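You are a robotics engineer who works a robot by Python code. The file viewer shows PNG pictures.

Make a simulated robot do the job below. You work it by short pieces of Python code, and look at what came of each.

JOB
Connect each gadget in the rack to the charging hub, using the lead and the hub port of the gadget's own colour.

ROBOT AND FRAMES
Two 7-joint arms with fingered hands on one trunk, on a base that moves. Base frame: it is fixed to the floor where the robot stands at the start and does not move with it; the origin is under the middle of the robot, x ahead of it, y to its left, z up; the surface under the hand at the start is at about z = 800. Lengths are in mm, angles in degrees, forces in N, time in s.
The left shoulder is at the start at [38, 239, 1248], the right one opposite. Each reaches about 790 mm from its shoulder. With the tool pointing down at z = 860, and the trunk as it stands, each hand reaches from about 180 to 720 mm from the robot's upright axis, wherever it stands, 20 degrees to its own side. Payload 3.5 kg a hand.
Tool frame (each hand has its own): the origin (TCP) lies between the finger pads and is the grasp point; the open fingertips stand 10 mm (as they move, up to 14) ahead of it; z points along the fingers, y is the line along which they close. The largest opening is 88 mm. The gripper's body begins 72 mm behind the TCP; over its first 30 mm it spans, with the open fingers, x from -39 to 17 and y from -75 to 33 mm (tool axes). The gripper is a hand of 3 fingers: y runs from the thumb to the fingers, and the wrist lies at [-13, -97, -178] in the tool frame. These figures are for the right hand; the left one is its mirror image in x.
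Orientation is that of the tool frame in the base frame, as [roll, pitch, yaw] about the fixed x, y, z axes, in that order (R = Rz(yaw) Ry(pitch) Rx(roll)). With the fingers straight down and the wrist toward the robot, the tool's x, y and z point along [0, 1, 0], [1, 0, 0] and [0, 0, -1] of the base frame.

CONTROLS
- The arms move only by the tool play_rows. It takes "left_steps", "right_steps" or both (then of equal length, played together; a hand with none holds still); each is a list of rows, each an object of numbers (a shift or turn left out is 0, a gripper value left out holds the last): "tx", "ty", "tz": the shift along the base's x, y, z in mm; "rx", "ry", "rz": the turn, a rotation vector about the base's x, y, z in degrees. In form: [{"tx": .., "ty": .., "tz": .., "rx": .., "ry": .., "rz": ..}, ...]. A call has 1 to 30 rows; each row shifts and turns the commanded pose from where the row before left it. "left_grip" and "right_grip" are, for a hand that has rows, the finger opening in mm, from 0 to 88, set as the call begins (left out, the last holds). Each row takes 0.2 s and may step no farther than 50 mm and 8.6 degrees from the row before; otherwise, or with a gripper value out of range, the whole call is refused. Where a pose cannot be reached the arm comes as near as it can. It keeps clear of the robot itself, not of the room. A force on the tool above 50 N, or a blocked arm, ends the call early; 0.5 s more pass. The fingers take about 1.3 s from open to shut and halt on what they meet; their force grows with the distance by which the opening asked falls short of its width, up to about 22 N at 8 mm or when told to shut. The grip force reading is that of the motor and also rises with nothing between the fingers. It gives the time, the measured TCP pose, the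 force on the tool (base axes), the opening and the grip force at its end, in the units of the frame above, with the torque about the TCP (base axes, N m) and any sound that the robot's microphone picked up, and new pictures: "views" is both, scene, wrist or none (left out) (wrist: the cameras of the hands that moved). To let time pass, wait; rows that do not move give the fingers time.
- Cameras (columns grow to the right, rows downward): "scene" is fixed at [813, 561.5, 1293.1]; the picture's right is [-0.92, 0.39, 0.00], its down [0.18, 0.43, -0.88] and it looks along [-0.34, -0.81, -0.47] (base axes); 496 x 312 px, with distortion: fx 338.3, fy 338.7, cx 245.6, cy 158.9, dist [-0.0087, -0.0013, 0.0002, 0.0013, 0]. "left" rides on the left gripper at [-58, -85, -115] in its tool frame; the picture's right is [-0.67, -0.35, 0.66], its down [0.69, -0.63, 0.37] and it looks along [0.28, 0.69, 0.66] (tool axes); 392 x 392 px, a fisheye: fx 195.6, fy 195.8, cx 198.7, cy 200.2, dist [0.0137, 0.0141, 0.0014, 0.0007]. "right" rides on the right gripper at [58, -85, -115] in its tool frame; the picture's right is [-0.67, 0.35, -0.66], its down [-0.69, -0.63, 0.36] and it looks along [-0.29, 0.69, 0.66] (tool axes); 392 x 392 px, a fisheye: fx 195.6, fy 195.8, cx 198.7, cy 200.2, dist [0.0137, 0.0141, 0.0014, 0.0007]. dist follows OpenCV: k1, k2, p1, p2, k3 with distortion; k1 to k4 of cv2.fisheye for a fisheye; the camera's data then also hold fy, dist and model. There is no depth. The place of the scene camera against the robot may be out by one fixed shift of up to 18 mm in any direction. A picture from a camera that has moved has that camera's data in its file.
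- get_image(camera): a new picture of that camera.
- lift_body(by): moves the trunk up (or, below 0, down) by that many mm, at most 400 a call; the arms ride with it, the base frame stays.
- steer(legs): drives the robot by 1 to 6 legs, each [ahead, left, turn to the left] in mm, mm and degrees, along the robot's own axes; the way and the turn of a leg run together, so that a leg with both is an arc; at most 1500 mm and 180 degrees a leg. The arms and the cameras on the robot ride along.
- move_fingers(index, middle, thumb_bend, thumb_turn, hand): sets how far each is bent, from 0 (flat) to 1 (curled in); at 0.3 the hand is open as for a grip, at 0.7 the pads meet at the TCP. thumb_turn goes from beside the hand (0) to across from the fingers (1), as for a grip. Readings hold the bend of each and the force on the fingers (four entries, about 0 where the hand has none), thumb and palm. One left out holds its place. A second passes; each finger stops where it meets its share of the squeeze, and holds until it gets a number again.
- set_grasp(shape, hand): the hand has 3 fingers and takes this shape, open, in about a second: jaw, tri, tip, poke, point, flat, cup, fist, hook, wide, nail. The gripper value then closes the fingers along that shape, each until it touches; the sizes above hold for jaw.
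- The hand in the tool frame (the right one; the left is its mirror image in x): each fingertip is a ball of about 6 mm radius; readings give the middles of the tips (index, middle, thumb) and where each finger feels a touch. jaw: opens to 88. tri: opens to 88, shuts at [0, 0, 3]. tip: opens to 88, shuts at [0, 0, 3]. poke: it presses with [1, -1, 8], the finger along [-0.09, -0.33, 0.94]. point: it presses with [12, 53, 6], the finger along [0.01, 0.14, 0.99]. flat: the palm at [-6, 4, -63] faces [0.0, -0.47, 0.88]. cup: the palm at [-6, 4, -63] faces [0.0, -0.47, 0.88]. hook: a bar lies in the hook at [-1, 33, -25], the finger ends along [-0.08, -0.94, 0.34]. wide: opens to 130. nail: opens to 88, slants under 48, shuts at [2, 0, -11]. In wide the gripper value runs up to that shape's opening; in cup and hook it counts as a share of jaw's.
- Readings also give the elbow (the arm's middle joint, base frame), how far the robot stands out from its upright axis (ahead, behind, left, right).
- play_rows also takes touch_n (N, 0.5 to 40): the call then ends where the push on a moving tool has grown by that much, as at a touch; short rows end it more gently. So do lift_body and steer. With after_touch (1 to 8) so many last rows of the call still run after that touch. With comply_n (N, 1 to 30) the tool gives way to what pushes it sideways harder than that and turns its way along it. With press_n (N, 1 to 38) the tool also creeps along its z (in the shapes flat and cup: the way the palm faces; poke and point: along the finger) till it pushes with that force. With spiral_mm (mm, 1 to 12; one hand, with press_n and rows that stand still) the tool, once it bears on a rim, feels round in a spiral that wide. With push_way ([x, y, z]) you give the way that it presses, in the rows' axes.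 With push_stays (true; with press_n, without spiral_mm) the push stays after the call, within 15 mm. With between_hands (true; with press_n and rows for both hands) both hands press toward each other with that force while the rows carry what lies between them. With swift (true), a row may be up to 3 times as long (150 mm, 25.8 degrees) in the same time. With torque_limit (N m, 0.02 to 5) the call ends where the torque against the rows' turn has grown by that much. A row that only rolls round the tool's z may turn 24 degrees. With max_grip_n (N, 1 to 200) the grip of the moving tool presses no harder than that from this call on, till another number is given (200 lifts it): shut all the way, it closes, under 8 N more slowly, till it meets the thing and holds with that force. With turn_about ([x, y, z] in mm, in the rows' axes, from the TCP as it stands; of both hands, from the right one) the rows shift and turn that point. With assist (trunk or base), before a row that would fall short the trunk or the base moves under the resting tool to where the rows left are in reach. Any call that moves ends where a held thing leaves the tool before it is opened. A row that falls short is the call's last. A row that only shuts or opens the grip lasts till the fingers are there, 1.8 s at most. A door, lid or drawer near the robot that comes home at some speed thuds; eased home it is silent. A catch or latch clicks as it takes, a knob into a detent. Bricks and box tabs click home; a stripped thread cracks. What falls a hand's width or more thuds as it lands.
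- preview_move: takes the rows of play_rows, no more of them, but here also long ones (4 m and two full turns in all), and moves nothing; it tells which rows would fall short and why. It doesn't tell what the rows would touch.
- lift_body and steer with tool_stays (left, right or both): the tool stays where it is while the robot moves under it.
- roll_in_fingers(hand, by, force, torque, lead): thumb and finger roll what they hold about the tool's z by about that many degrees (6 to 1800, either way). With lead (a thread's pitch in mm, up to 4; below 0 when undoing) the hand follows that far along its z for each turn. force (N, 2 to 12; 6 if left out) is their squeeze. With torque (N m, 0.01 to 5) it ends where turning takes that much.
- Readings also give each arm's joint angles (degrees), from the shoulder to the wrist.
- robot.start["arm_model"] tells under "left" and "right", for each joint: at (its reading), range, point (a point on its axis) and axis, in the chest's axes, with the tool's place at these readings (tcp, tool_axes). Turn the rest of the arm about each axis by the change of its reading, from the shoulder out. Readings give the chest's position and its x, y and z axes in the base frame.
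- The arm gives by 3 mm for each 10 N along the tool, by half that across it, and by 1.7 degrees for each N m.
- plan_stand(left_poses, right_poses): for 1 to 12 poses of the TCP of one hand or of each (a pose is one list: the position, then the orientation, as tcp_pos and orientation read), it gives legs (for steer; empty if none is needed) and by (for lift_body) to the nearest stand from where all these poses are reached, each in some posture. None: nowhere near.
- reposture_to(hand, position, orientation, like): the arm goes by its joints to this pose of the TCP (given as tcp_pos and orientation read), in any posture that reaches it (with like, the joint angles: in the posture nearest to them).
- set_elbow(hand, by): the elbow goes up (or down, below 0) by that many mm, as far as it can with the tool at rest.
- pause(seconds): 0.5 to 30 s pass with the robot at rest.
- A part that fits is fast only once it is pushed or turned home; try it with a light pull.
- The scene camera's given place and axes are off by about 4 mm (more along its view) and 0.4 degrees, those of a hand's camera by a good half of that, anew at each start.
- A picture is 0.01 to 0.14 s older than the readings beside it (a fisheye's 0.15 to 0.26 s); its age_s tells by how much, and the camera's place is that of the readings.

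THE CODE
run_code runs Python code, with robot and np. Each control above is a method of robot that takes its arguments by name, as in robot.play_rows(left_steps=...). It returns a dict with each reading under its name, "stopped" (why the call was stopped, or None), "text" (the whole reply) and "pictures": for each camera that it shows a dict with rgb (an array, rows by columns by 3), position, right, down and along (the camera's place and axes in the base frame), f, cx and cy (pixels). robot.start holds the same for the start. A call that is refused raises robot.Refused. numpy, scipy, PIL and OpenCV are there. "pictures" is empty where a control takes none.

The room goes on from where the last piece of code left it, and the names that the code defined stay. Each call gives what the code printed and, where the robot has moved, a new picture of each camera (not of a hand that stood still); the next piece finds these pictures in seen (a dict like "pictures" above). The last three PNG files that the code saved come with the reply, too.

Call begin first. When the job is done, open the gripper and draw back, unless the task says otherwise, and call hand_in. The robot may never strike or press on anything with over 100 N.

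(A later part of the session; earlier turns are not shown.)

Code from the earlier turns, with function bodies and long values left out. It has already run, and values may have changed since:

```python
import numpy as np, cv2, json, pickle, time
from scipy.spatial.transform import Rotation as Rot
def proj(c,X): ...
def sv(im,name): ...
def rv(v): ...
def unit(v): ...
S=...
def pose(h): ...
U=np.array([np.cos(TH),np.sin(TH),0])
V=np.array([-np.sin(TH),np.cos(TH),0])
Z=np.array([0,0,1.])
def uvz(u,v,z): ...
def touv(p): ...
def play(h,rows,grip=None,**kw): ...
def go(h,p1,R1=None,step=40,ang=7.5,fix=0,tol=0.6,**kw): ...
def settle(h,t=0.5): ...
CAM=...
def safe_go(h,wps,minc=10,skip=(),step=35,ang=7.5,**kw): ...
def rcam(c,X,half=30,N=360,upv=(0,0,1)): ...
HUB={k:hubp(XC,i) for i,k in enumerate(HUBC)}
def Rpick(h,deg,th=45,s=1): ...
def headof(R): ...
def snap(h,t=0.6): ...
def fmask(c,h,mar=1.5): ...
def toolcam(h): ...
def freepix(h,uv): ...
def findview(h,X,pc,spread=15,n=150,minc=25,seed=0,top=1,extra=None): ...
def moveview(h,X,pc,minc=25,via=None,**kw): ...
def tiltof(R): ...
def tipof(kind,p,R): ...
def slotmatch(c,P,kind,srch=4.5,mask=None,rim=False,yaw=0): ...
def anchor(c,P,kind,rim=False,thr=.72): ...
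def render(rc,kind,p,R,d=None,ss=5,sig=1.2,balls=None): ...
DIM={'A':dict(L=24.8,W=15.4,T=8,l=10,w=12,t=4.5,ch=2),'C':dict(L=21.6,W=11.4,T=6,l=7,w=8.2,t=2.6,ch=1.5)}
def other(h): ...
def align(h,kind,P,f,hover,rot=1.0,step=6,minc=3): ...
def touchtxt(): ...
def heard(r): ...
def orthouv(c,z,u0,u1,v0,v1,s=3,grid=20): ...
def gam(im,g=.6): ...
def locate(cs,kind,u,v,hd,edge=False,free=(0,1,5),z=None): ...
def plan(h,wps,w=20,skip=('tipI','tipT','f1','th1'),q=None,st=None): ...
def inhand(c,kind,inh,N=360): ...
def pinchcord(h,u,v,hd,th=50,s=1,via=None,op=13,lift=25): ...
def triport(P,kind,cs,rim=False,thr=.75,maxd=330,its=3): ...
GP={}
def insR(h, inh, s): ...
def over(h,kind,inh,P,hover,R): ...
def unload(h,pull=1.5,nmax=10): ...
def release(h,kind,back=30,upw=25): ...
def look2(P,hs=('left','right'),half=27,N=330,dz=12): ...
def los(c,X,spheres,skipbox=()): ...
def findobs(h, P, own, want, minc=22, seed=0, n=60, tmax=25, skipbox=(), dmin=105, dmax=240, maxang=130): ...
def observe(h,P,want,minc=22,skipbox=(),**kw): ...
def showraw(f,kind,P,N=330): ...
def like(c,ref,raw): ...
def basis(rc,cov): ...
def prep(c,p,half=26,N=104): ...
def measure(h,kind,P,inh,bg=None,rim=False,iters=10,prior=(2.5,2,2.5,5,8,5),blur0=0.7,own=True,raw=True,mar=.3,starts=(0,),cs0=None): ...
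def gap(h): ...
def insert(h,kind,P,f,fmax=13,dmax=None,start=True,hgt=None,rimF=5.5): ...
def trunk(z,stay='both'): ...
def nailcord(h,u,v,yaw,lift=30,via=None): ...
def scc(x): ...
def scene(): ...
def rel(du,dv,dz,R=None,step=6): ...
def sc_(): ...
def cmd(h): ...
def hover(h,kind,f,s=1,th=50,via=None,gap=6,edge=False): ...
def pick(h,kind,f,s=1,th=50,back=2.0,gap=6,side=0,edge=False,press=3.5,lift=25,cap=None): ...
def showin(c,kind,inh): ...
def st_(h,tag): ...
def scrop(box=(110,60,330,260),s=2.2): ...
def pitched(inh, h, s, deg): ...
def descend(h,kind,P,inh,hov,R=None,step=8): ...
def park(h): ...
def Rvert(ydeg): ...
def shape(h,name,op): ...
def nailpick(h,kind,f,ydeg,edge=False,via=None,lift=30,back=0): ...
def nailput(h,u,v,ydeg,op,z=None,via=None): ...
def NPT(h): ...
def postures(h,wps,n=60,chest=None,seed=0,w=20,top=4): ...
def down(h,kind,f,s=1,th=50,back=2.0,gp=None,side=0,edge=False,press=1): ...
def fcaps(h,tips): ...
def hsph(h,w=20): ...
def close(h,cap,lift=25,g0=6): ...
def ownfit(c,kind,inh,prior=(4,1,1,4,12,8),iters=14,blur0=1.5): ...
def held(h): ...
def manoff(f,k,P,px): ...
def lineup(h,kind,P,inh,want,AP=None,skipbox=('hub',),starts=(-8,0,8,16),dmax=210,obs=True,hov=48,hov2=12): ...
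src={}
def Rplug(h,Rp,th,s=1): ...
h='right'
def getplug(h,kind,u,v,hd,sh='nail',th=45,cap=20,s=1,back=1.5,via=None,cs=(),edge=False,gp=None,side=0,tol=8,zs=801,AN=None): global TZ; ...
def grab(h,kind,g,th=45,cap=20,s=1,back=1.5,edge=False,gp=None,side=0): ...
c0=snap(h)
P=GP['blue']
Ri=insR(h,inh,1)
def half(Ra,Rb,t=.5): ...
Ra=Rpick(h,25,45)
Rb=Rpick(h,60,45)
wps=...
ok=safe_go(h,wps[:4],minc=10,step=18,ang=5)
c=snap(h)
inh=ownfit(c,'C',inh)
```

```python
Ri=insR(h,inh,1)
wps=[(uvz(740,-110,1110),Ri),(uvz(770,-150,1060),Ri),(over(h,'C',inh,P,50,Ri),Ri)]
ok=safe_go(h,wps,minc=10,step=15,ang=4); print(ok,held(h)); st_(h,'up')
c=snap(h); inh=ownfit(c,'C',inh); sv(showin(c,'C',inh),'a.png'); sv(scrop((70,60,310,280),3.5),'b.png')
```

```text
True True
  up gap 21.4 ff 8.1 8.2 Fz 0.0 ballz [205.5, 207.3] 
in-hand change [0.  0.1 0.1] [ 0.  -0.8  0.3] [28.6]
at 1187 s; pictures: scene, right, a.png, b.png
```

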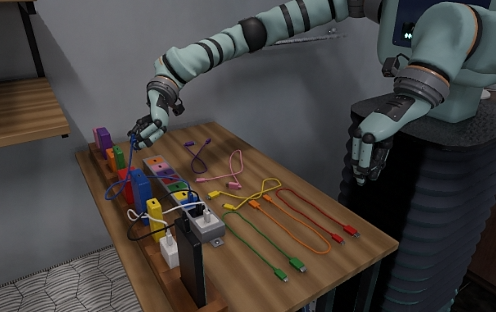

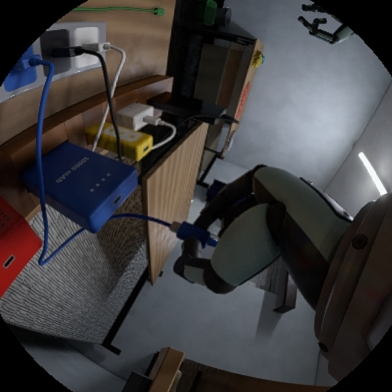

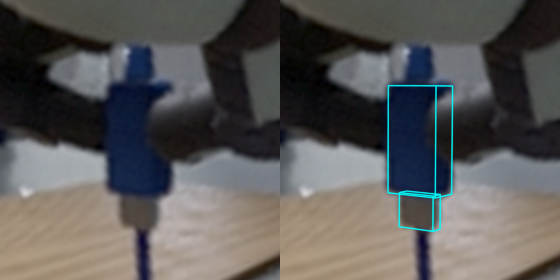

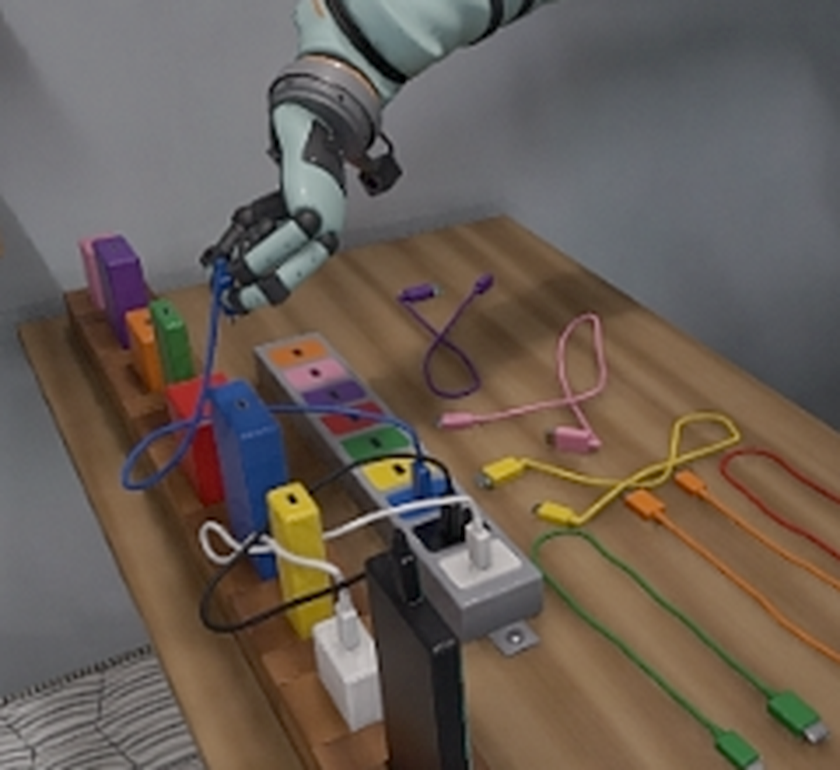

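```python
S.vmin=-240
want=unit(-U*.6+V*.7+Z*.42)
f=lineup(h,'C',P,inh,want,skipbox=('blueG',),starts=(-6,0,6),hov=50)
```

```text
view left True of 60 D 192 dir [-0.6   0.61  0.52] tcp [792. -61. 994.] (59.1, 'palm', 'blackG')
starts [(-6, 0.11), (0, 0.11), (6, 0.1)]
tip-port [-0.7 -4.3 13.2] tilt [-1.2  2.5 -1.5] anch [(1.0, 0.91), (3.1, 0.67)] sd [0.3 0.5 0.7 2.1 1.6 1. ] sc [-1.  27.9] centre-ball [ 0.2 -0.1 -1.6]
tip-port [-1.9  2.4  5.1] tilt [ 0.1 -0.7  0.1] anch [(1.0, 0.91), None] sd [0.9 0.6 0.6 1.3 1.6 0.9] sc [-1.  28.5] centre-ball [-0.4 -0.4 -1.4]
at 1196 s; pictures: scene, right, left, m.png
```

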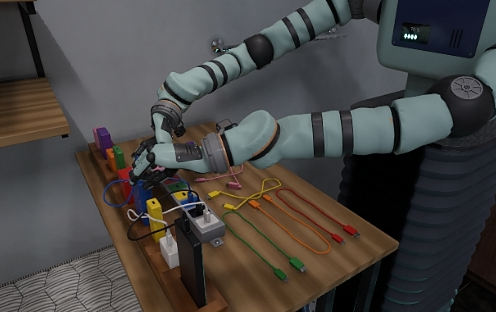

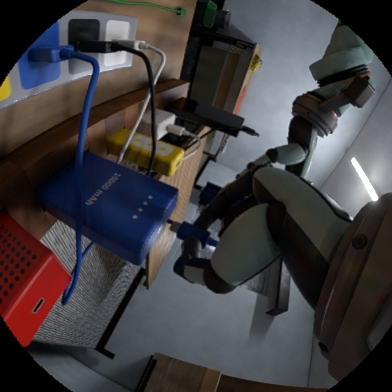

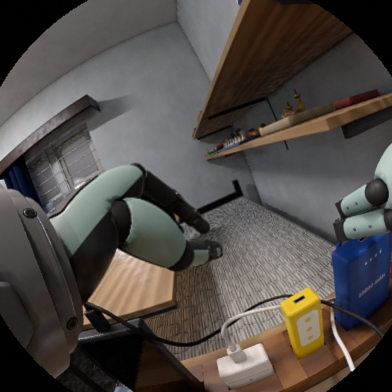

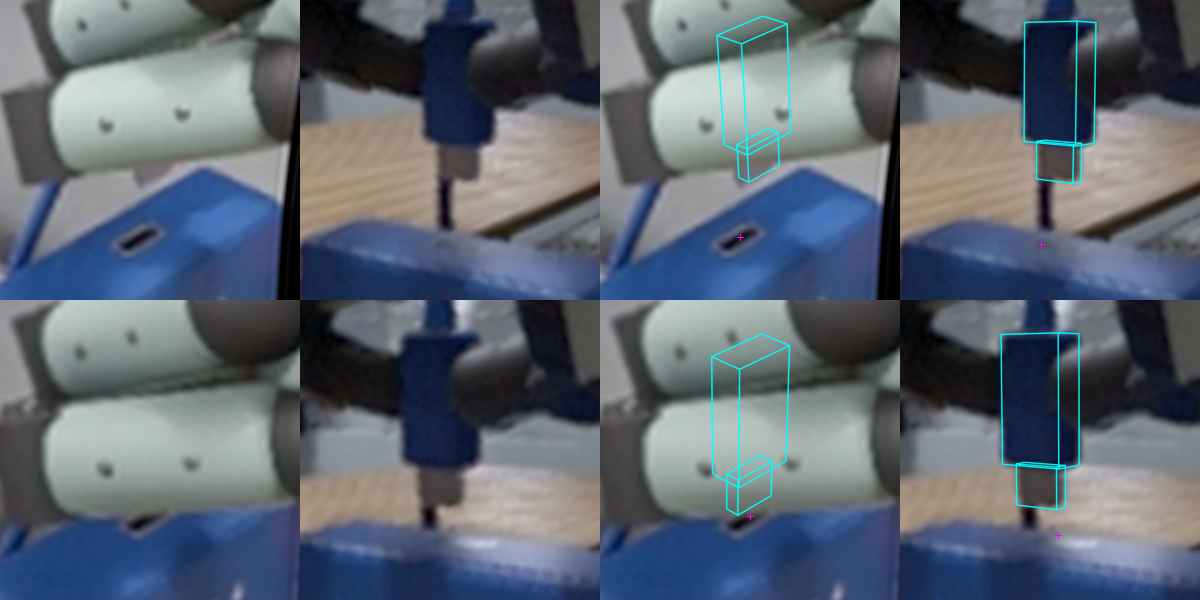

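```python
s_=src['findobs'][1].replace("if not 0.2<dv[2]<0.62: continue","if not S.el[0]<dv[2]<S.el[1]: continue")
open('lib32.py','w').write(s_); exec(s_)
S.el=(0.17,0.3)
inh=f['inh']
p,R0=cmd(h); go(h,p+Z*40-V*1.5,step=10)
want=unit(-U*.6+V*.75+Z*.24)
print(observe('left',P,want,skipbox=('blueG',),dmax=210))
S.bg=snap('left'); a,i=anchor(S.bg,P,'C'); print(i)
descend(h,'C',P,inh,11)
f=measure(h,'C',P,inh,bg=S.bg)
```

```text
view left True of 60 D 172 dir [-0.71  0.65  0.28] tcp [ 792.  -78. 1034.] (50.6, 'palm', 'o:f3')
True
(2.7, 0.87)
tip-port [ 0.5  0.5 11.5] tilt [ 0.5 -2.1 -1.1] anch [(2.7, 0.87), ('low', 0.6)] sd [0.3 0.4 0.4 1.4 1.  0.7] sc [ 6.4 27.3] centre-ball [-0.7 -0.4 -0.6]
at 1203 s; pictures: scene, right, left, m.png
```

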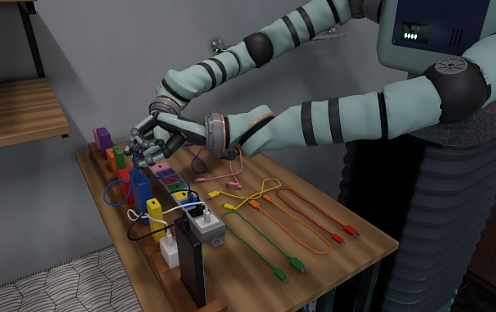

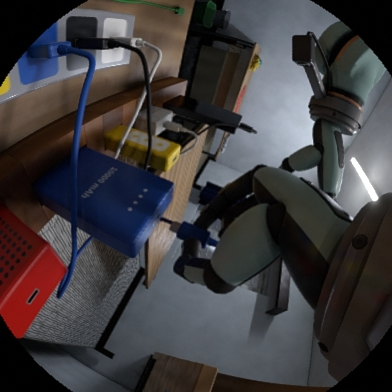

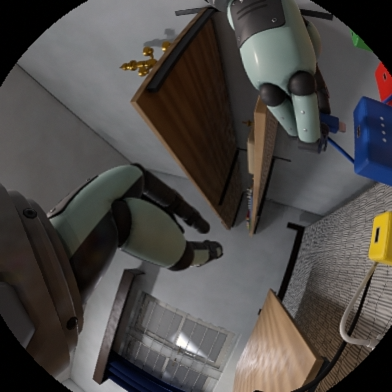

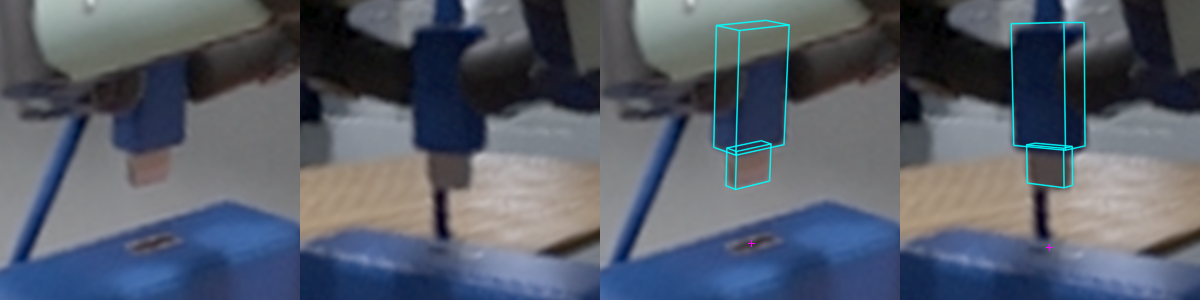

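```python
code='''
def big(f,P,half=14,N=420):
    ims=[]
    for c in f['cs']:
        rc=rcam(c,P+Z*(3+f['e'][2]/2),half,N); im=gam(rc['rgb'],.7).copy()
        uv=proj(rc,P); cv2.drawMarker(im,(int(uv[0]),int(uv[1])),(255,0,255),0,9)
        uv=proj(rc,P+U*f['e'][0]+V*f['e'][1]+Z*f['e'][2]); cv2.drawMarker(im,(int(uv[0]),int(uv[1])),(0,255,255),0,9)
        ims.append(im)
    sv(np.hstack(ims),'b.png')
'''
open('lib33.py','w').write(code); exec(code)
align(h,'C',P,f,6.5)
f=measure(h,'C',P,f['inh'],bg=S.bg,prior=(1.5,1.5,1.5,3,4,3)); big(f,P)
```

```text
tip-port [ 1.8 -0.5  6.7] tilt [ 0.3 -0.2  0.9] anch [(2.7, 0.87), (1.7, 0.63)] sd [0.2 0.2 0.3 1.4 0.8 0.7] sc [ 6.9 28.7] centre-ball [-0.2 -0.1 -1.6]
at 1204 s; pictures: scene, right, m.png, b.png
```

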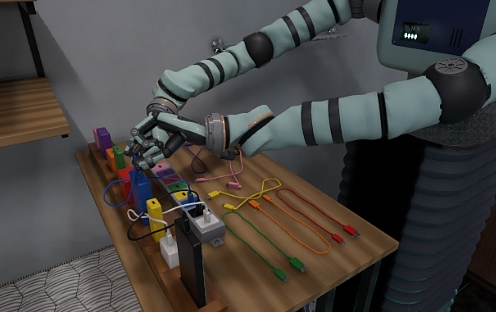

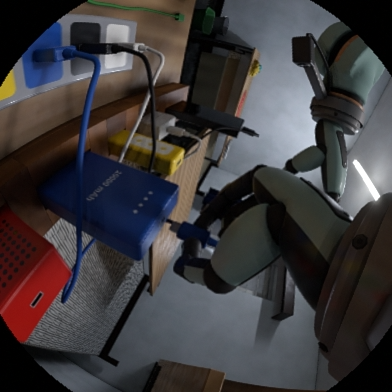

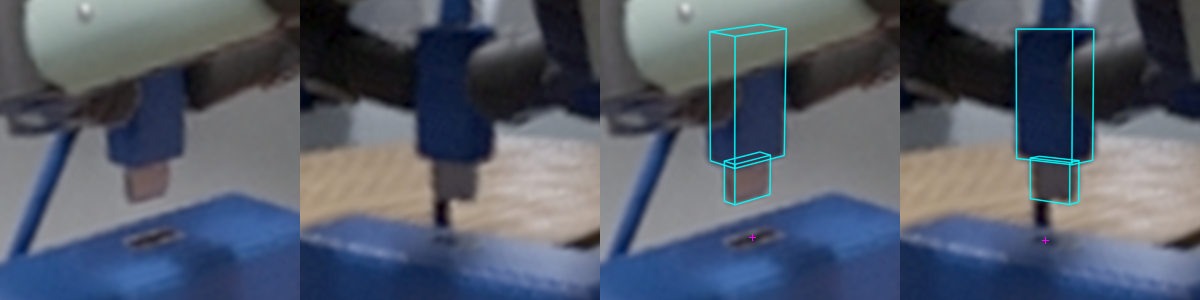

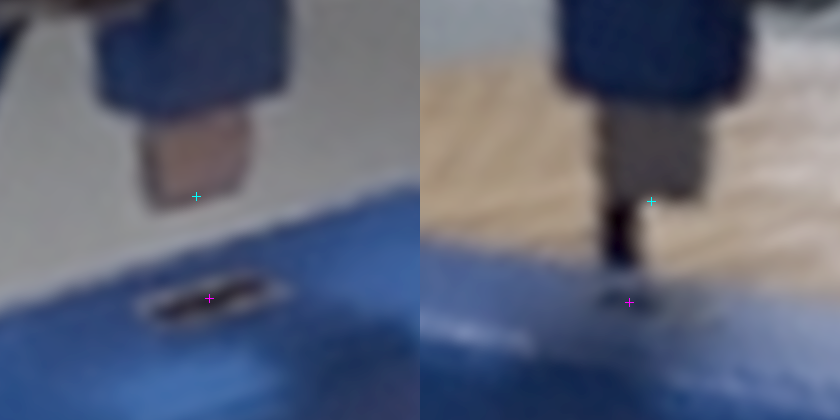

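```python
f2=measure(h,'C',P,f['inh'],bg=S.bg,prior=(1.5,1.5,1.5,3,4,3),man=(None,np.zeros(3)),cs0=f['cs0'])
f['e']=np.array([0.8,0.5,6.7])
ok=insert(h,'C',P,f,fmax=13,ku=0); print(ok)
sv(look2(P),'a.png')
```

```text
tip-port [0.6 0.7 6.8] tilt [ 0.3 -0.1  1.2] anch [(2.7, 0.87), 'hand'] sd [0.2 0.3 0.3 1.2 0.8 0.7] sc [ 6.5 28.3] centre-ball [-0.3 -0.2 -1.2]
1.5:2(-0,1)g8,w21 0.5:1(-1,-1)g8,w21 -0.5:3(1,-0)g8,w21 -1.5:2(1,1)g14,w20 -2.5:4(-1,1)g17,w20 -3.5:4(0,1)g20,w20 -4.5:5(0,1)g20,w21 -5.5:5(-1,1)g19,w21 -6.5:7(-0,1)g19,w20 -7.5:8(-0,0)g19,w20 -8.5:11(1,-1)g19,w20 -9.5:12(2,1)g19,w20 -10.5:14(1,0)g20,w20
False
at 1216 s; pictures: scene, right, m.png, a.png
```

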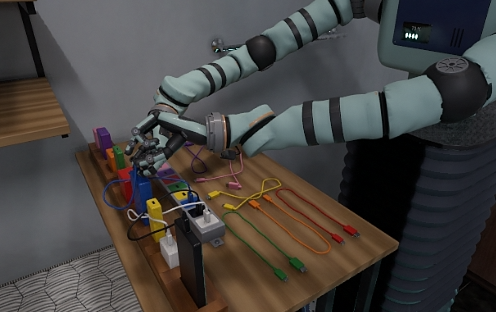

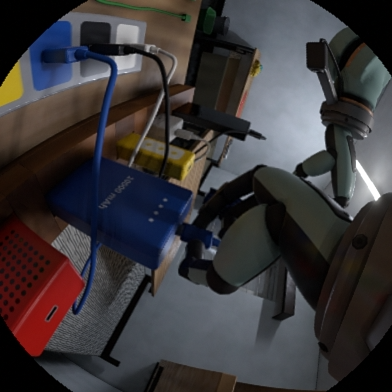

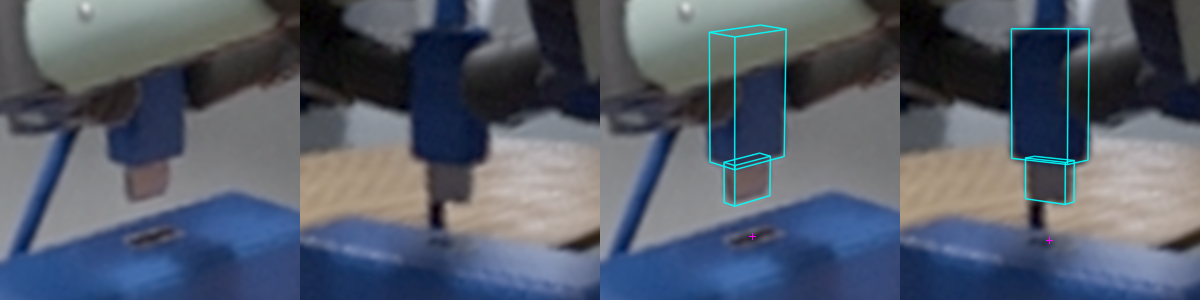

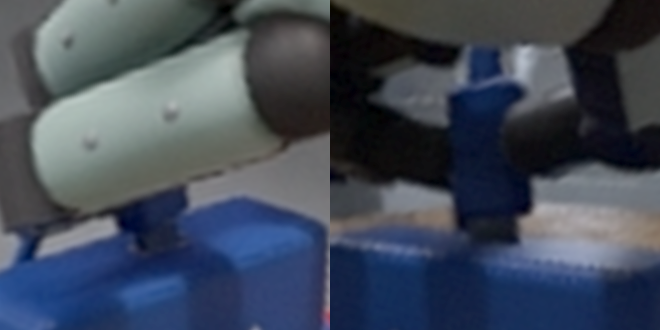

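```python
print(S.r['right_finger forces'],S.r['right_touch'],S.r['right_fingertips'],S.r['right_wrist_torque'])
p,R0=pose(h); print([ (touv(p+R0@np.array(t)-P)).round(1) for t in S.r['right_fingertips']])
f3=measure(h,'C',P,f2['inh'],bg=S.bg,prior=(3,2,2,6,8,6),man=(None,np.zeros(3)))
```

```text
[19.4, 0.0, 0.0, 0.0, 20.1, 0.1] [[2.4, 4.1, -9.5], None, [2.4, -8.1, -8.1]] [[2.9, 8.1, -10.2], [-6.2, -2.1, -49.1], [-1.0, -12.2, -11.5]] [-0.08, 0.07, -0.04]
[array([ 1.5, 12.7, 12. ]), array([-25.8,   1. ,  40.6]), array([ 3.2, -7.6, 15.5])]
tip-port [ 0.1  1.8 -6.2] tilt [ 4.4  2.9 -2.3] anch [(2.7, 0.87), 'hand'] sd [0.4 0.4 0.5 3.8 3.  2.3] sc [23.6 29.7] centre-ball [-1.  -2.  -2.2]
at 1217 s; pictures: scene, m.png
```

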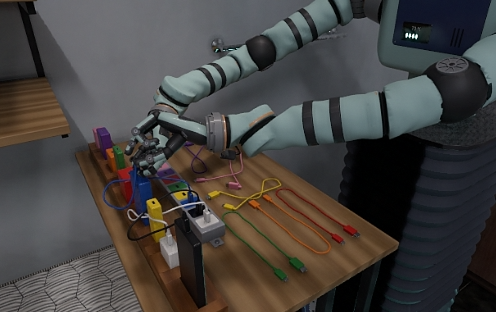

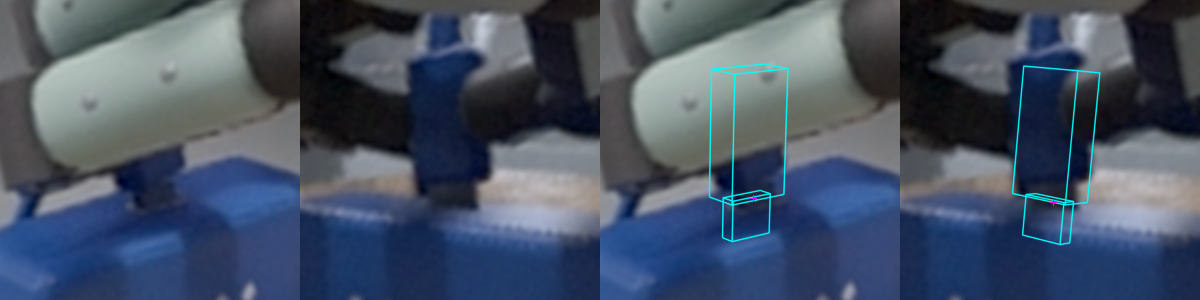

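```python
code='''
def turnabout(h,X,w,sh=np.zeros(3)):
    p,R=cmd(h); D=rv(w); return go(h,X+D@(p-X)+sh,D@R,step=1,ang=1.5)
'''
open('lib34.py','w').write(code); exec(code)
play(h,[dict(tz=1.5)]*2+[{'tx':0}]*2); print(touv(S.r[h+'_ft_force'])-S.F0)
turnabout(h,P-Z*6,U*4,U*1.2); settle(h); print(touv(S.r[h+'_ft_force'])-S.F0)
a=look2(P)
ok=insert(h,'C',P,f,fmax=14,ku=0,start=False,hgt=S.hgt+3); print(ok)
sv(np.vstack([a,look2(P)]),'a.png')
```

```text
[0.51 0.01 6.7 ]
[-0.07 -0.39  8.6 ]
-8.5:10(-0,-0)g20,w20 -9.5:11(-1,-0)g21,w20 -10.5:14(-0,-1)g21,w20 -11.5:13(0,-1)g21,w20 -12.5:16(0,1)g22,w20
False
at 1224 s; pictures: scene, right, a.png
```

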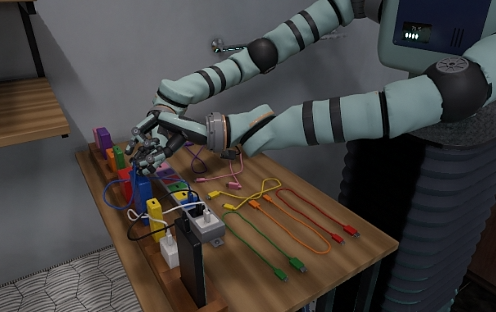

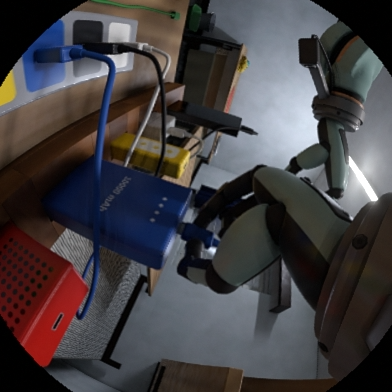

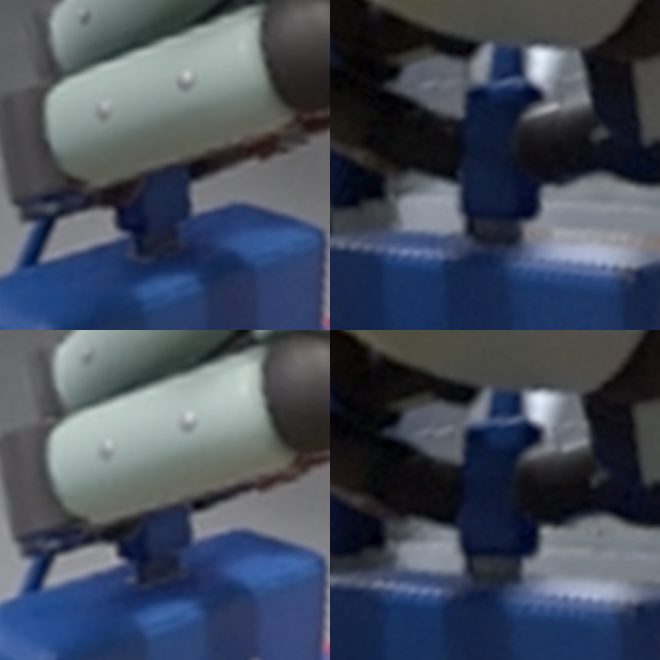

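```python
code='''
def wiggle(h,seq):
    log=[]; cur=np.zeros(3)
    for s in seq:
        d=np.array(s,float)-cur; cur=np.array(s,float); d=U*d[0]+V*d[1]+Z*d[2]
        r=play(h,[dict(tx=d[0],ty=d[1],tz=d[2]),{'tx':0},{'tx':0},{'tx':0}]); F=touv(r[h+'_ft_force'])-S.F0; hd=heard(r)
        log.append('%s:%.1f(%.1f,%.1f)w%.0f%s'%(s,F[2],F[0],F[1],gap(h),' '+hd[0] if hd else ''))
        if r['stopped'] or (hd and 'snap' in hd[0]) or not held(h): print(' '.join(log)); return bool(hd and 'snap' in hd[0])
    print(' '.join(log)); return False
'''
open('lib35.py','w').write(code); exec(code)
ok=wiggle(h,[(0,0,1),(1,0,1),(2,0,1),(1,0,1),(0,0,1),(-1,0,1),(-2,0,1),(0,0,1),(0,1.2,1),(0,-1.2,1),(0,0,1)]); print(ok)
sv(look2(P),'a.png')
```

```text
(0, 0, 1):13.9(0.8,0.5)w20 (1, 0, 1):14.1(0.0,-0.9)w20 (2, 0, 1):13.7(-0.6,-0.7)w20 (1, 0, 1):14.1(-1.1,-0.5)w20 (0, 0, 1):13.0(1.2,0.4)w20 (-1, 0, 1):14.7(2.0,-0.0)w20 (-2, 0, 1):13.7(1.7,0.0)w20 (0, 0, 1):12.5(-0.3,0.2)w20 (0, 1.2, 1):13.5(1.0,-1.5)w20 (0, -1.2, 1):13.4(0.1,1.8)w19 (0, 0, 1):14.0(-0.5,0.7)w20
False
at 1234 s; pictures: scene, a.png
```

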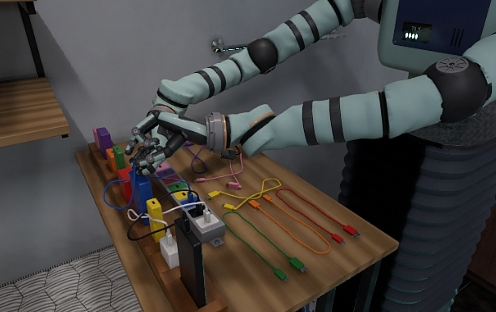

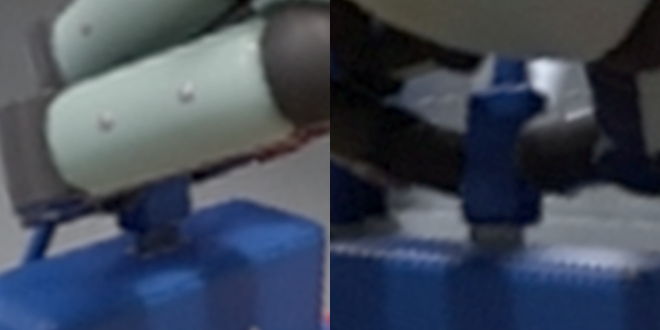

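```python
def tq(h,n=6):
    T=[];F=[]
    for i in range(n):
        r=settle(h,.5); T.append(r[h+'_wrist_torque']); F.append(r[h+'_ft_force'])
    return touv(np.mean(F,0)),touv(np.mean(T,0))*1000
print('loaded',tq(h))
unload(h,pull=-2.0)
print('free',tq(h),S.r['right_fingertips'])
p,R0=pose(h); print([ (touv(p+R0@np.array(t)-P)).round(1) for t in S.r['right_fingertips']])
inh3=(f2['inh'][0]+R0.T@Z*2,f2['inh'][1])
f3=measure(h,'C',P,inh3,bg=S.bg,prior=(3,2,2,6,8,6),man=(None,np.zeros(3)),rim=True)
```

```text
loaded (array([ 0.29,  0.12, 12.75]), array([-60.74, 108.59, -55.  ]))
unload 13.4 9.5 7.8 6.5 6.3 4.3 1.3
free (array([-0.3 ,  0.31,  0.42]), array([-3.57, -1.07, -8.33])) [[3.0, 8.4, -8.8], [-6.2, -2.1, -49.1], [1.1, -12.6, -11.3]]
[array([ 2.2, 10.1, 12. ]), array([-26.2,  -4. ,  40.5]), array([  1.9, -11.1,  13.1])]
tip-port [ 1.6  0.6 -4.5] tilt [4.6 4.7 0.4] anch [None, 'hand'] sd [0.3 0.5 0.7 2.9 2.  1.4] sc [12.5 14.9] centre-ball [ 0.8 -0.4  0.5]
at 1246 s; pictures: scene, m.png
```

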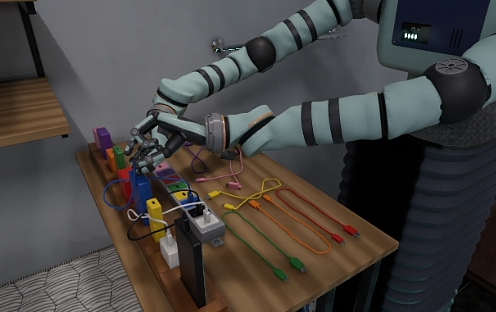

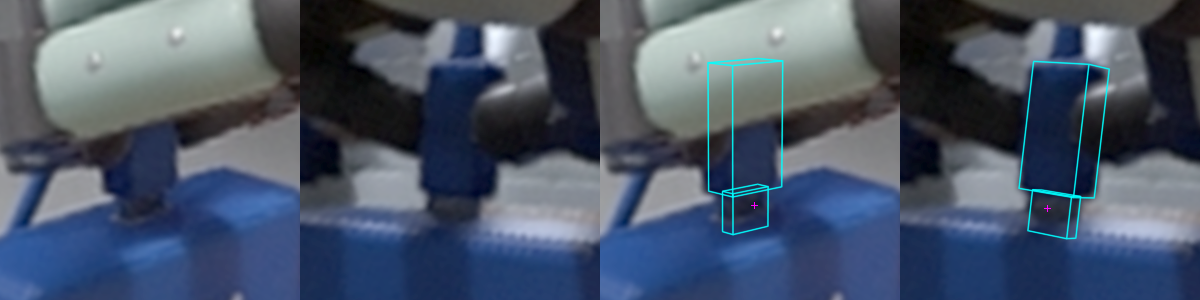

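```python
code='''
def push2(h,P,fmax=18,nmax=16,kyaw=.42,kroll=.1,kU=.05,F1=0):
    # go on pushing; undo the twist that the load gives the pinch
    log=[]; done=F1; snap_=False; F=touv(S.r[h+'_ft_force'])-S.F0; sg=S.sg
    for i in range(nmax):
        d=max(0,min(F[2]+1.3,14)-done); done+=d
        p,R=cmd(h); w=(-Z*kyaw+U*kroll)*d*sg; D=rv(w); X=P-Z*3; t=X+D@(p-X)+U*kU*d-Z-p
        r=play(h,[dict(tx=t[0],ty=t[1],tz=t[2],rx=w[0],ry=w[1],rz=w[2]),{'tx':0},{'tx':0}]); F=touv(r[h+'_ft_force'])-S.F0; hd=heard(r); S.hgt-=1
        log.append('%d:%.0f(%.0f,%.0f)T%.0f,w%.0f%s'%(i+1,F[2],F[0],F[1],r[h+'_wrist_torque'][2]*1000,gap(h),' '+hd[0] if hd else ''))
        if r['stopped']: log.append(r['stopped']); break
        if snap_ or not held(h): break
        if hd and 'snap' in hd[0]: snap_=True
        if F[2]>fmax and not snap_: break
    print(' '.join(log)); return snap_
'''
open('lib36.py','w').write(code); exec(code); S.sg=1
ok=push2(h,P,fmax=18,kroll=0,kU=0); print(ok)
sv(look2(P),'a.png')
```

```text
1:4(-0,2)T-10,w20 2:4(1,-1)T-30,w19 3:6(-1,-0)T-40,w20 4:6(1,0)T-20,w20 5:8(-0,0)T-10,w20 6:10(1,1)T-30,w20 7:10(-0,1)T-30,w20 8:13(2,1)T-70,w19 9:12(0,1)T-30,w18 10:14(1,1)T-40,w18 11:14(1,1)T10,w18 12:13(0,1)T20,w18 heard: snap 13:13(-0,1)T-60,w18
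True
at 1256 s; pictures: scene, right, a.png
```

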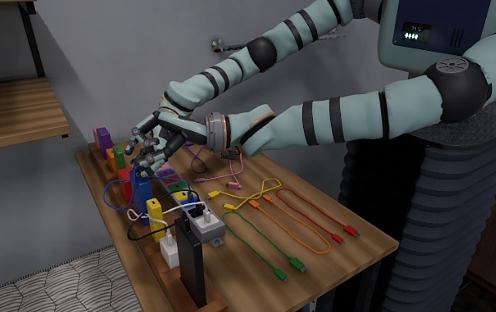

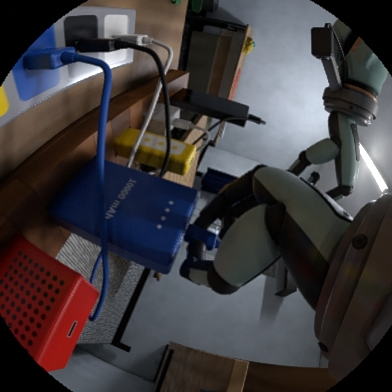

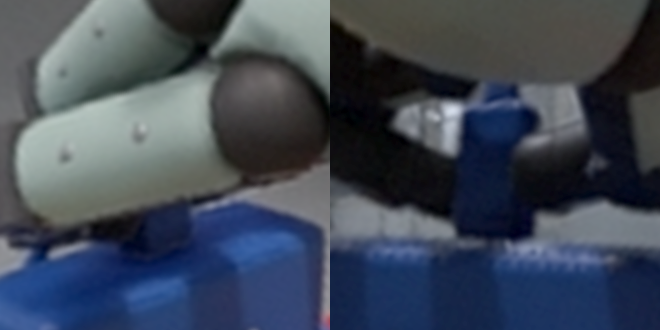

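```python
play(h,[dict(tz=1.2,rz=1)]*3+[{'tx':0}]); unload(h,pull=-2.5); release(h,'C',back=35,upw=30)
sv(look2(P),'a.png')
print(park('left'))
p,R0=cmd(h); print(safe_go(h,[(uvz(640,-230,1020),R0)],minc=10))
sv(scrop((70,100,310,300),3.5),'b.png')
```

```text
unload 6.6 4.1 4.9 3.1 1.5
True
True
at 1270 s; pictures: scene, right, left, a.png, b.png
```

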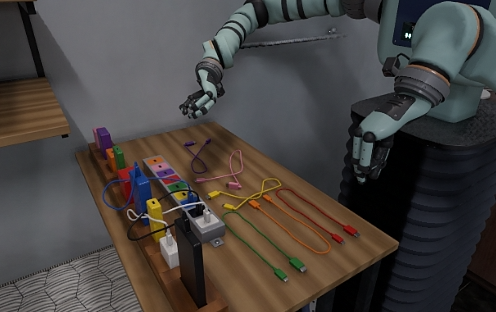

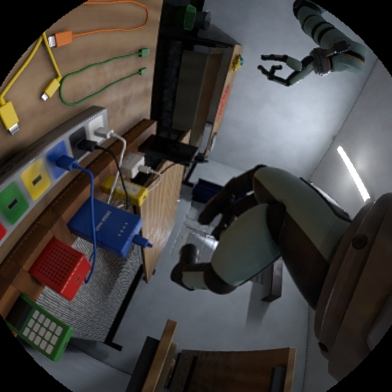

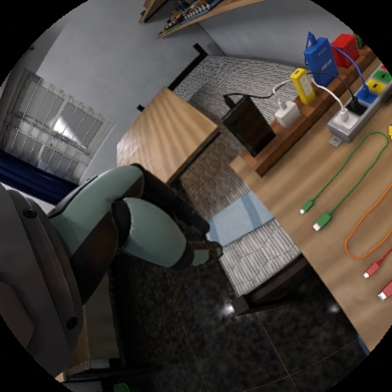

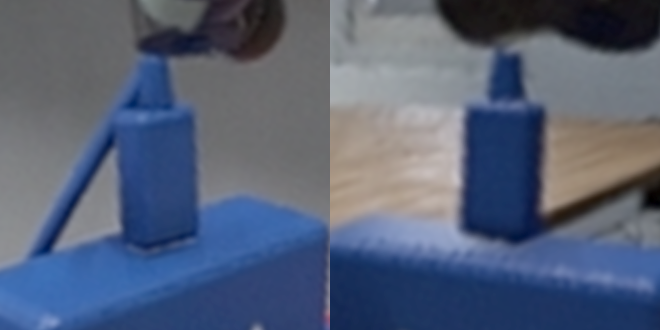

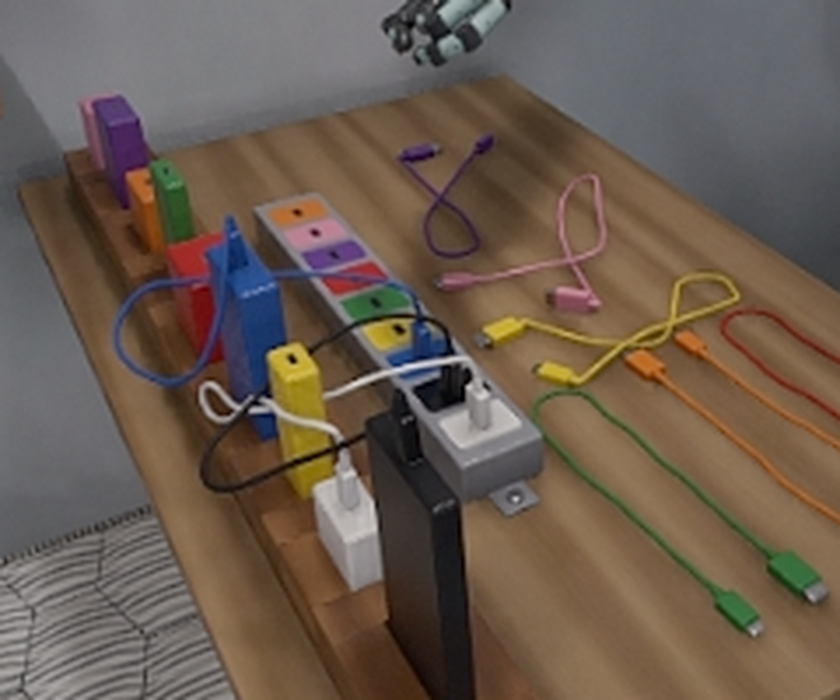

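```python
code='''
def half(Ra,Rb,t=.5): return rv(Rot.from_matrix(Rb@Ra.T).as_rotvec(degrees=True)*t)@Ra
def topick(h,u,v,hd,z=900):
    p,R0=cmd(h); Rb=Rpick(h,60,45); R=Rpick(h,hd,45); a=touv(p); zz=max(a[2],960); t=np.array([u-15,v-25,z])
    m1=a+(t-a)*.35; m2=a+(t-a)*.7; m1[2]=zz; m2[2]=(zz+z)/2; m1[0]=min(m1[0],600)
    return [(uvz(*m1),half(R0,Rb)),(uvz(*m2),Rb if hd<60 else half(Rb,R))]
def carryA(h,P,inh):
    Ri=insR(h,inh,1); p,R0=cmd(h); a=touv(p); b=touv(P); hd=np.degrees(np.arctan2(R0[:,2]@V,R0[:,2]@U))
    Rb=Rpick(h,max(60,hd),45)
    return [(uvz(a[0]-5,a[1],875),R0),(uvz(585,(a[1]+b[1])/2-20,925),Rb),(uvz(605,b[1]-25,935),half(Rb,Ri)),(over(h,'A',inh,P-V*15-U*20,65,Ri),Ri),(over(h,'A',inh,P,50,Ri),Ri)]
'''
open('lib37.py','w').write(code); exec(code)
via=topick(h,587,-217,3); plan(h,via+[(uvz(572,-240,890),Rpick(h,3,45))])
inh=getplug(h,'A',587,-217,3,via=via)
```

```text
[ 15  45 -12 114  51 -46  19] 0.3 (75.1, 'fore1.00', 'bar') el [ 195. -442. 1043.]
[ 10  19   2 111  46 -73  74] 0.5 (130.9, 'fore1.00', 'bar') el [ 176. -333.  970.]
[  6 -19   2 102 -37 -72 124] 0.1 (99.9, 'f2', 'table') el [ 148. -140.  966.]
every row is in reach
plug [ 584.3 -218.4  805. ] head 4.5 sd [0.5 0.5 0.5] sc [13.4 19. ] off 0.5 step 0.09
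  down gap 37.9 ff 0.1 0.0 Fz 1.2 ballz [6.8, 7.5] stopped in row 8 (right hand): the force on the tool changed by as muc
  closed gap 25.2 ff 5.0 5.0 Fz 3.1 ballz [4.6, 6.2] 
  tight gap 24.9 ff 7.8 7.9 Fz -1.0 ballz [28.9, 29.8] 
in-hand change [ 2.1 -1.   1. ] [-5.7 -8.9 -0.9] [16.]
theta 36.0 inh [ 4.  -0.6 -7.7] tips [[2.4, 10.8, -11.2], [1.7, -13.9, -11.4]]
at 1292 s; pictures: scene, right, p.png
```

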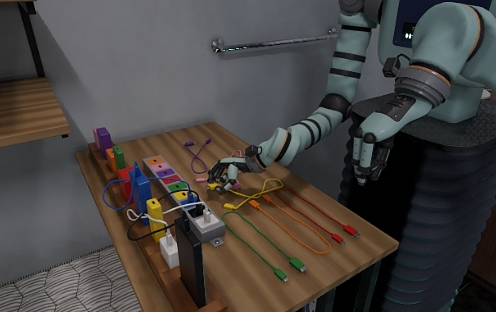

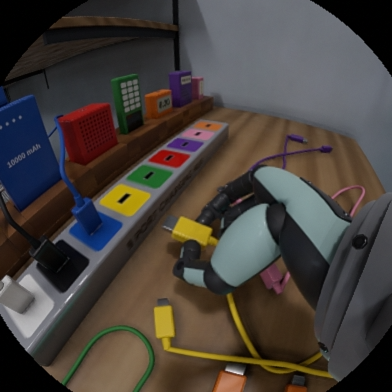

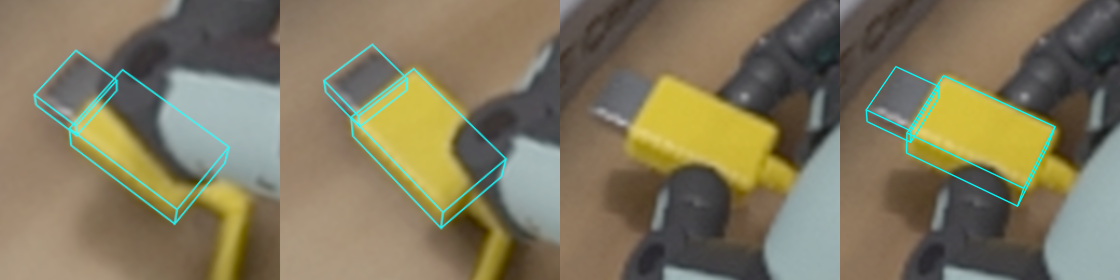

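```python
P=HUB['yellow']; wps=carryA(h,P,inh); plan(h,wps)
ok=safe_go(h,wps,minc=8,step=15,ang=5); print(ok,held(h)); st_(h,'over')
c=snap(h); inh=ownfit(c,'A',inh); sv(showin(c,'A',inh),'a.png')
S.el=(0.25,0.42)
f=lineup(h,'A',P,inh,unit(-U*.8+V*.5+Z*.35),starts=(-6,0,6))
```

```text
[ 10  -2 -14  97 -22 -88 146] 0.0 (58.4, 'f2', 'table') el [ 169. -217.  952.]
[ 11  44 -20 108  37 -51  97] 0.0 (86.3, 'f2', 'hub') el [ 176. -437. 1031.]
[ 25  62 -43 104  21 -24  52] 0.5 (76.3, 'fore1.00', 'bar') el [ 223. -484. 1114.]
[ 51  64 -75  92  -2  -5  14] 0.5 (76.8, 'fore1.00', 'bar') el [ 297. -467. 1173.]
[ 52  58 -76  85  -3  -3  14] 0.0 (79.2, 'f2', 'hub') el [ 314. -447. 1159.]
every row is in reach
True True
  over gap 24.7 ff 8.8 8.7 Fz -0.6 ballz [105.6, 105.8] 
in-hand change [-0.   0.  -0.2] [-0.3 -1.4 -1.2] [18.7]
view left True of 51 D 203 dir [-0.88  0.28  0.39] tcp [613. -91. 929.] (51.7, 'f3', 'o:f3')
starts [(-6, 0.51), (0, 0.47), (6, 0.44)]
tip-port [-2.7 -2.2 12.9] tilt [-3.1  4.9 -2.4] anch [(1.6, 0.98), (0.6, 0.97)] sd [0.2 0.3 0.5 2.  1.2 0.7] sc [12.3 18.3] centre-ball [ 0.9  0.7 -3.3]
tip-port [-1.  -0.2  6.7] tilt [-0.6  2.  -1.7] anch [(1.6, 0.98), (1.2, 0.91)] sd [0.3 0.3 0.5 2.  1.5 1. ] sc [18.6 24.2] centre-ball [ 1.2  0.9 -2.6]
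at 1315 s; pictures: scene, right, left, a.png, m.png
```

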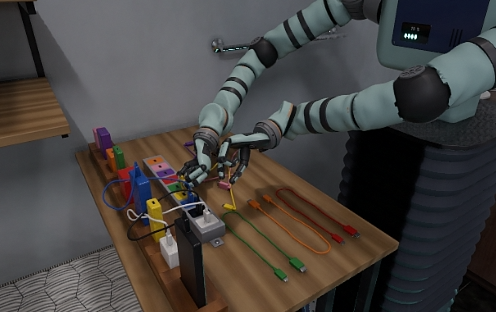

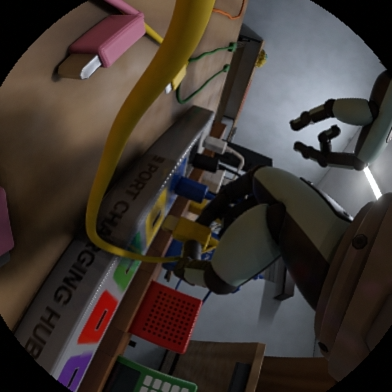

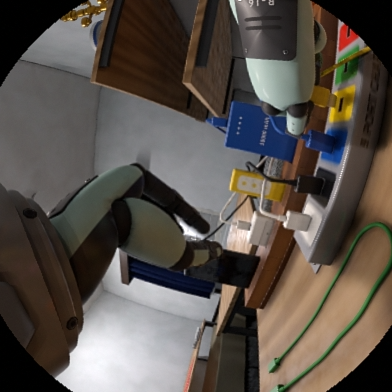

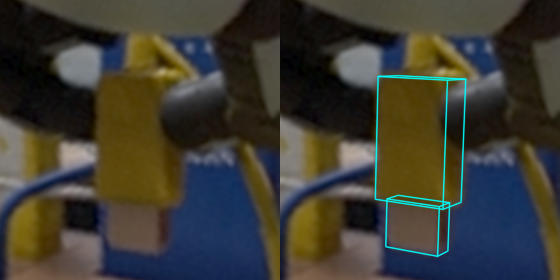

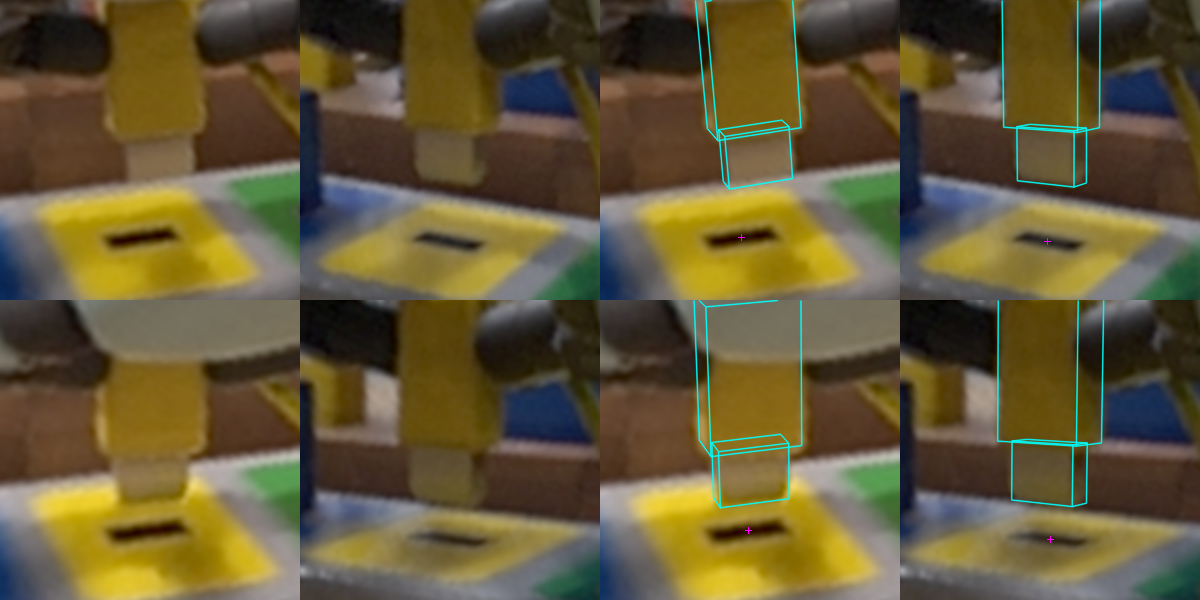

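```python
code='''
def plugin(h,kind,P,f,fmax=17,kyaw=.35,kroll=.1):
    ok=insert(h,kind,P,f,fmax=3.9,ku=0)
    if ok: return ok
    if S.hgt>-2.5: print('early contact'); return False
    return push2(h,P,fmax=fmax,kyaw=kyaw,kroll=kroll,kU=.04,nmax=int(DIM[kind]['l']+11+S.hgt))
'''
open('lib38.py','w').write(code); exec(code)
ok=plugin(h,'A',P,f,kyaw=.2); print(ok)
sv(look2(P),'a.png')
```

```text
1.5:-1(-0,1)g8,w25 0.5:-1(1,-0)g8,w25 -0.5:0(-1,-2)g20,w23 -1.5:1(1,1)g14,w25 -2.5:1(-1,-1)g20,w23 -3.5:2(-0,1)g22,w24 -4.5:4(-1,2)g23,w24 -5.5:5(-0,-1)g23,w24
1:6(-3,1)T100,w24 2:8(-2,-1)T120,w24 3:8(-0,1)T100,w24 4:10(0,-0)T40,w24 5:12(-2,-1)T130,w24 6:11(-2,-0)T70,w24 7:13(-3,-1)T70,w24 8:11(-2,-0)T90,w24 9:11(-3,-2)T150,w24 heard: snap 10:11(-2,-0)T100,w24
True
at 1331 s; pictures: scene, right, a.png
```

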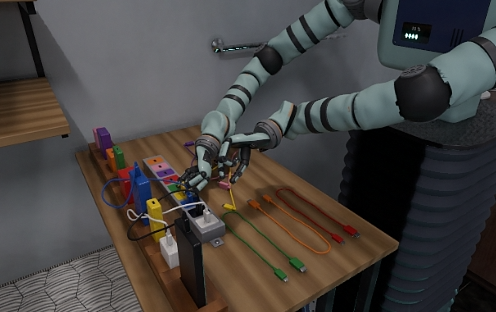

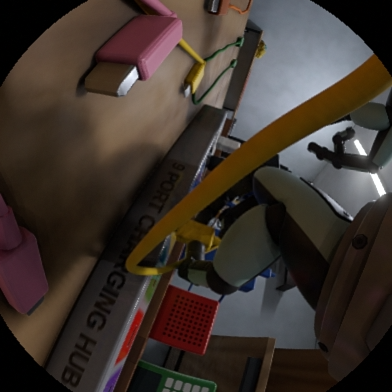

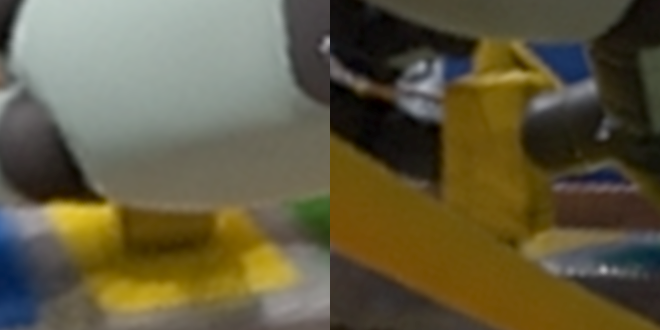

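```python
unload(h,pull=2); play(h,[{'tx':0}]*4,grip=23)
cl=snap('left'); p,R0=pose(h); cam=p+R0@CAM[h][0]; print(touv(cam))
sv(gam(rcam(cl,cam,130,700)['rgb']),'a.png'); sv(scrop((130,110,310,250),5),'b.png')
```

```text
unload 9.9 6.0 4.2 1.6 0.4 -1.3 -3.0
[ 532.47 -298.52  846.7 ]
at 1340 s; pictures: scene, right, a.png, b.png
```

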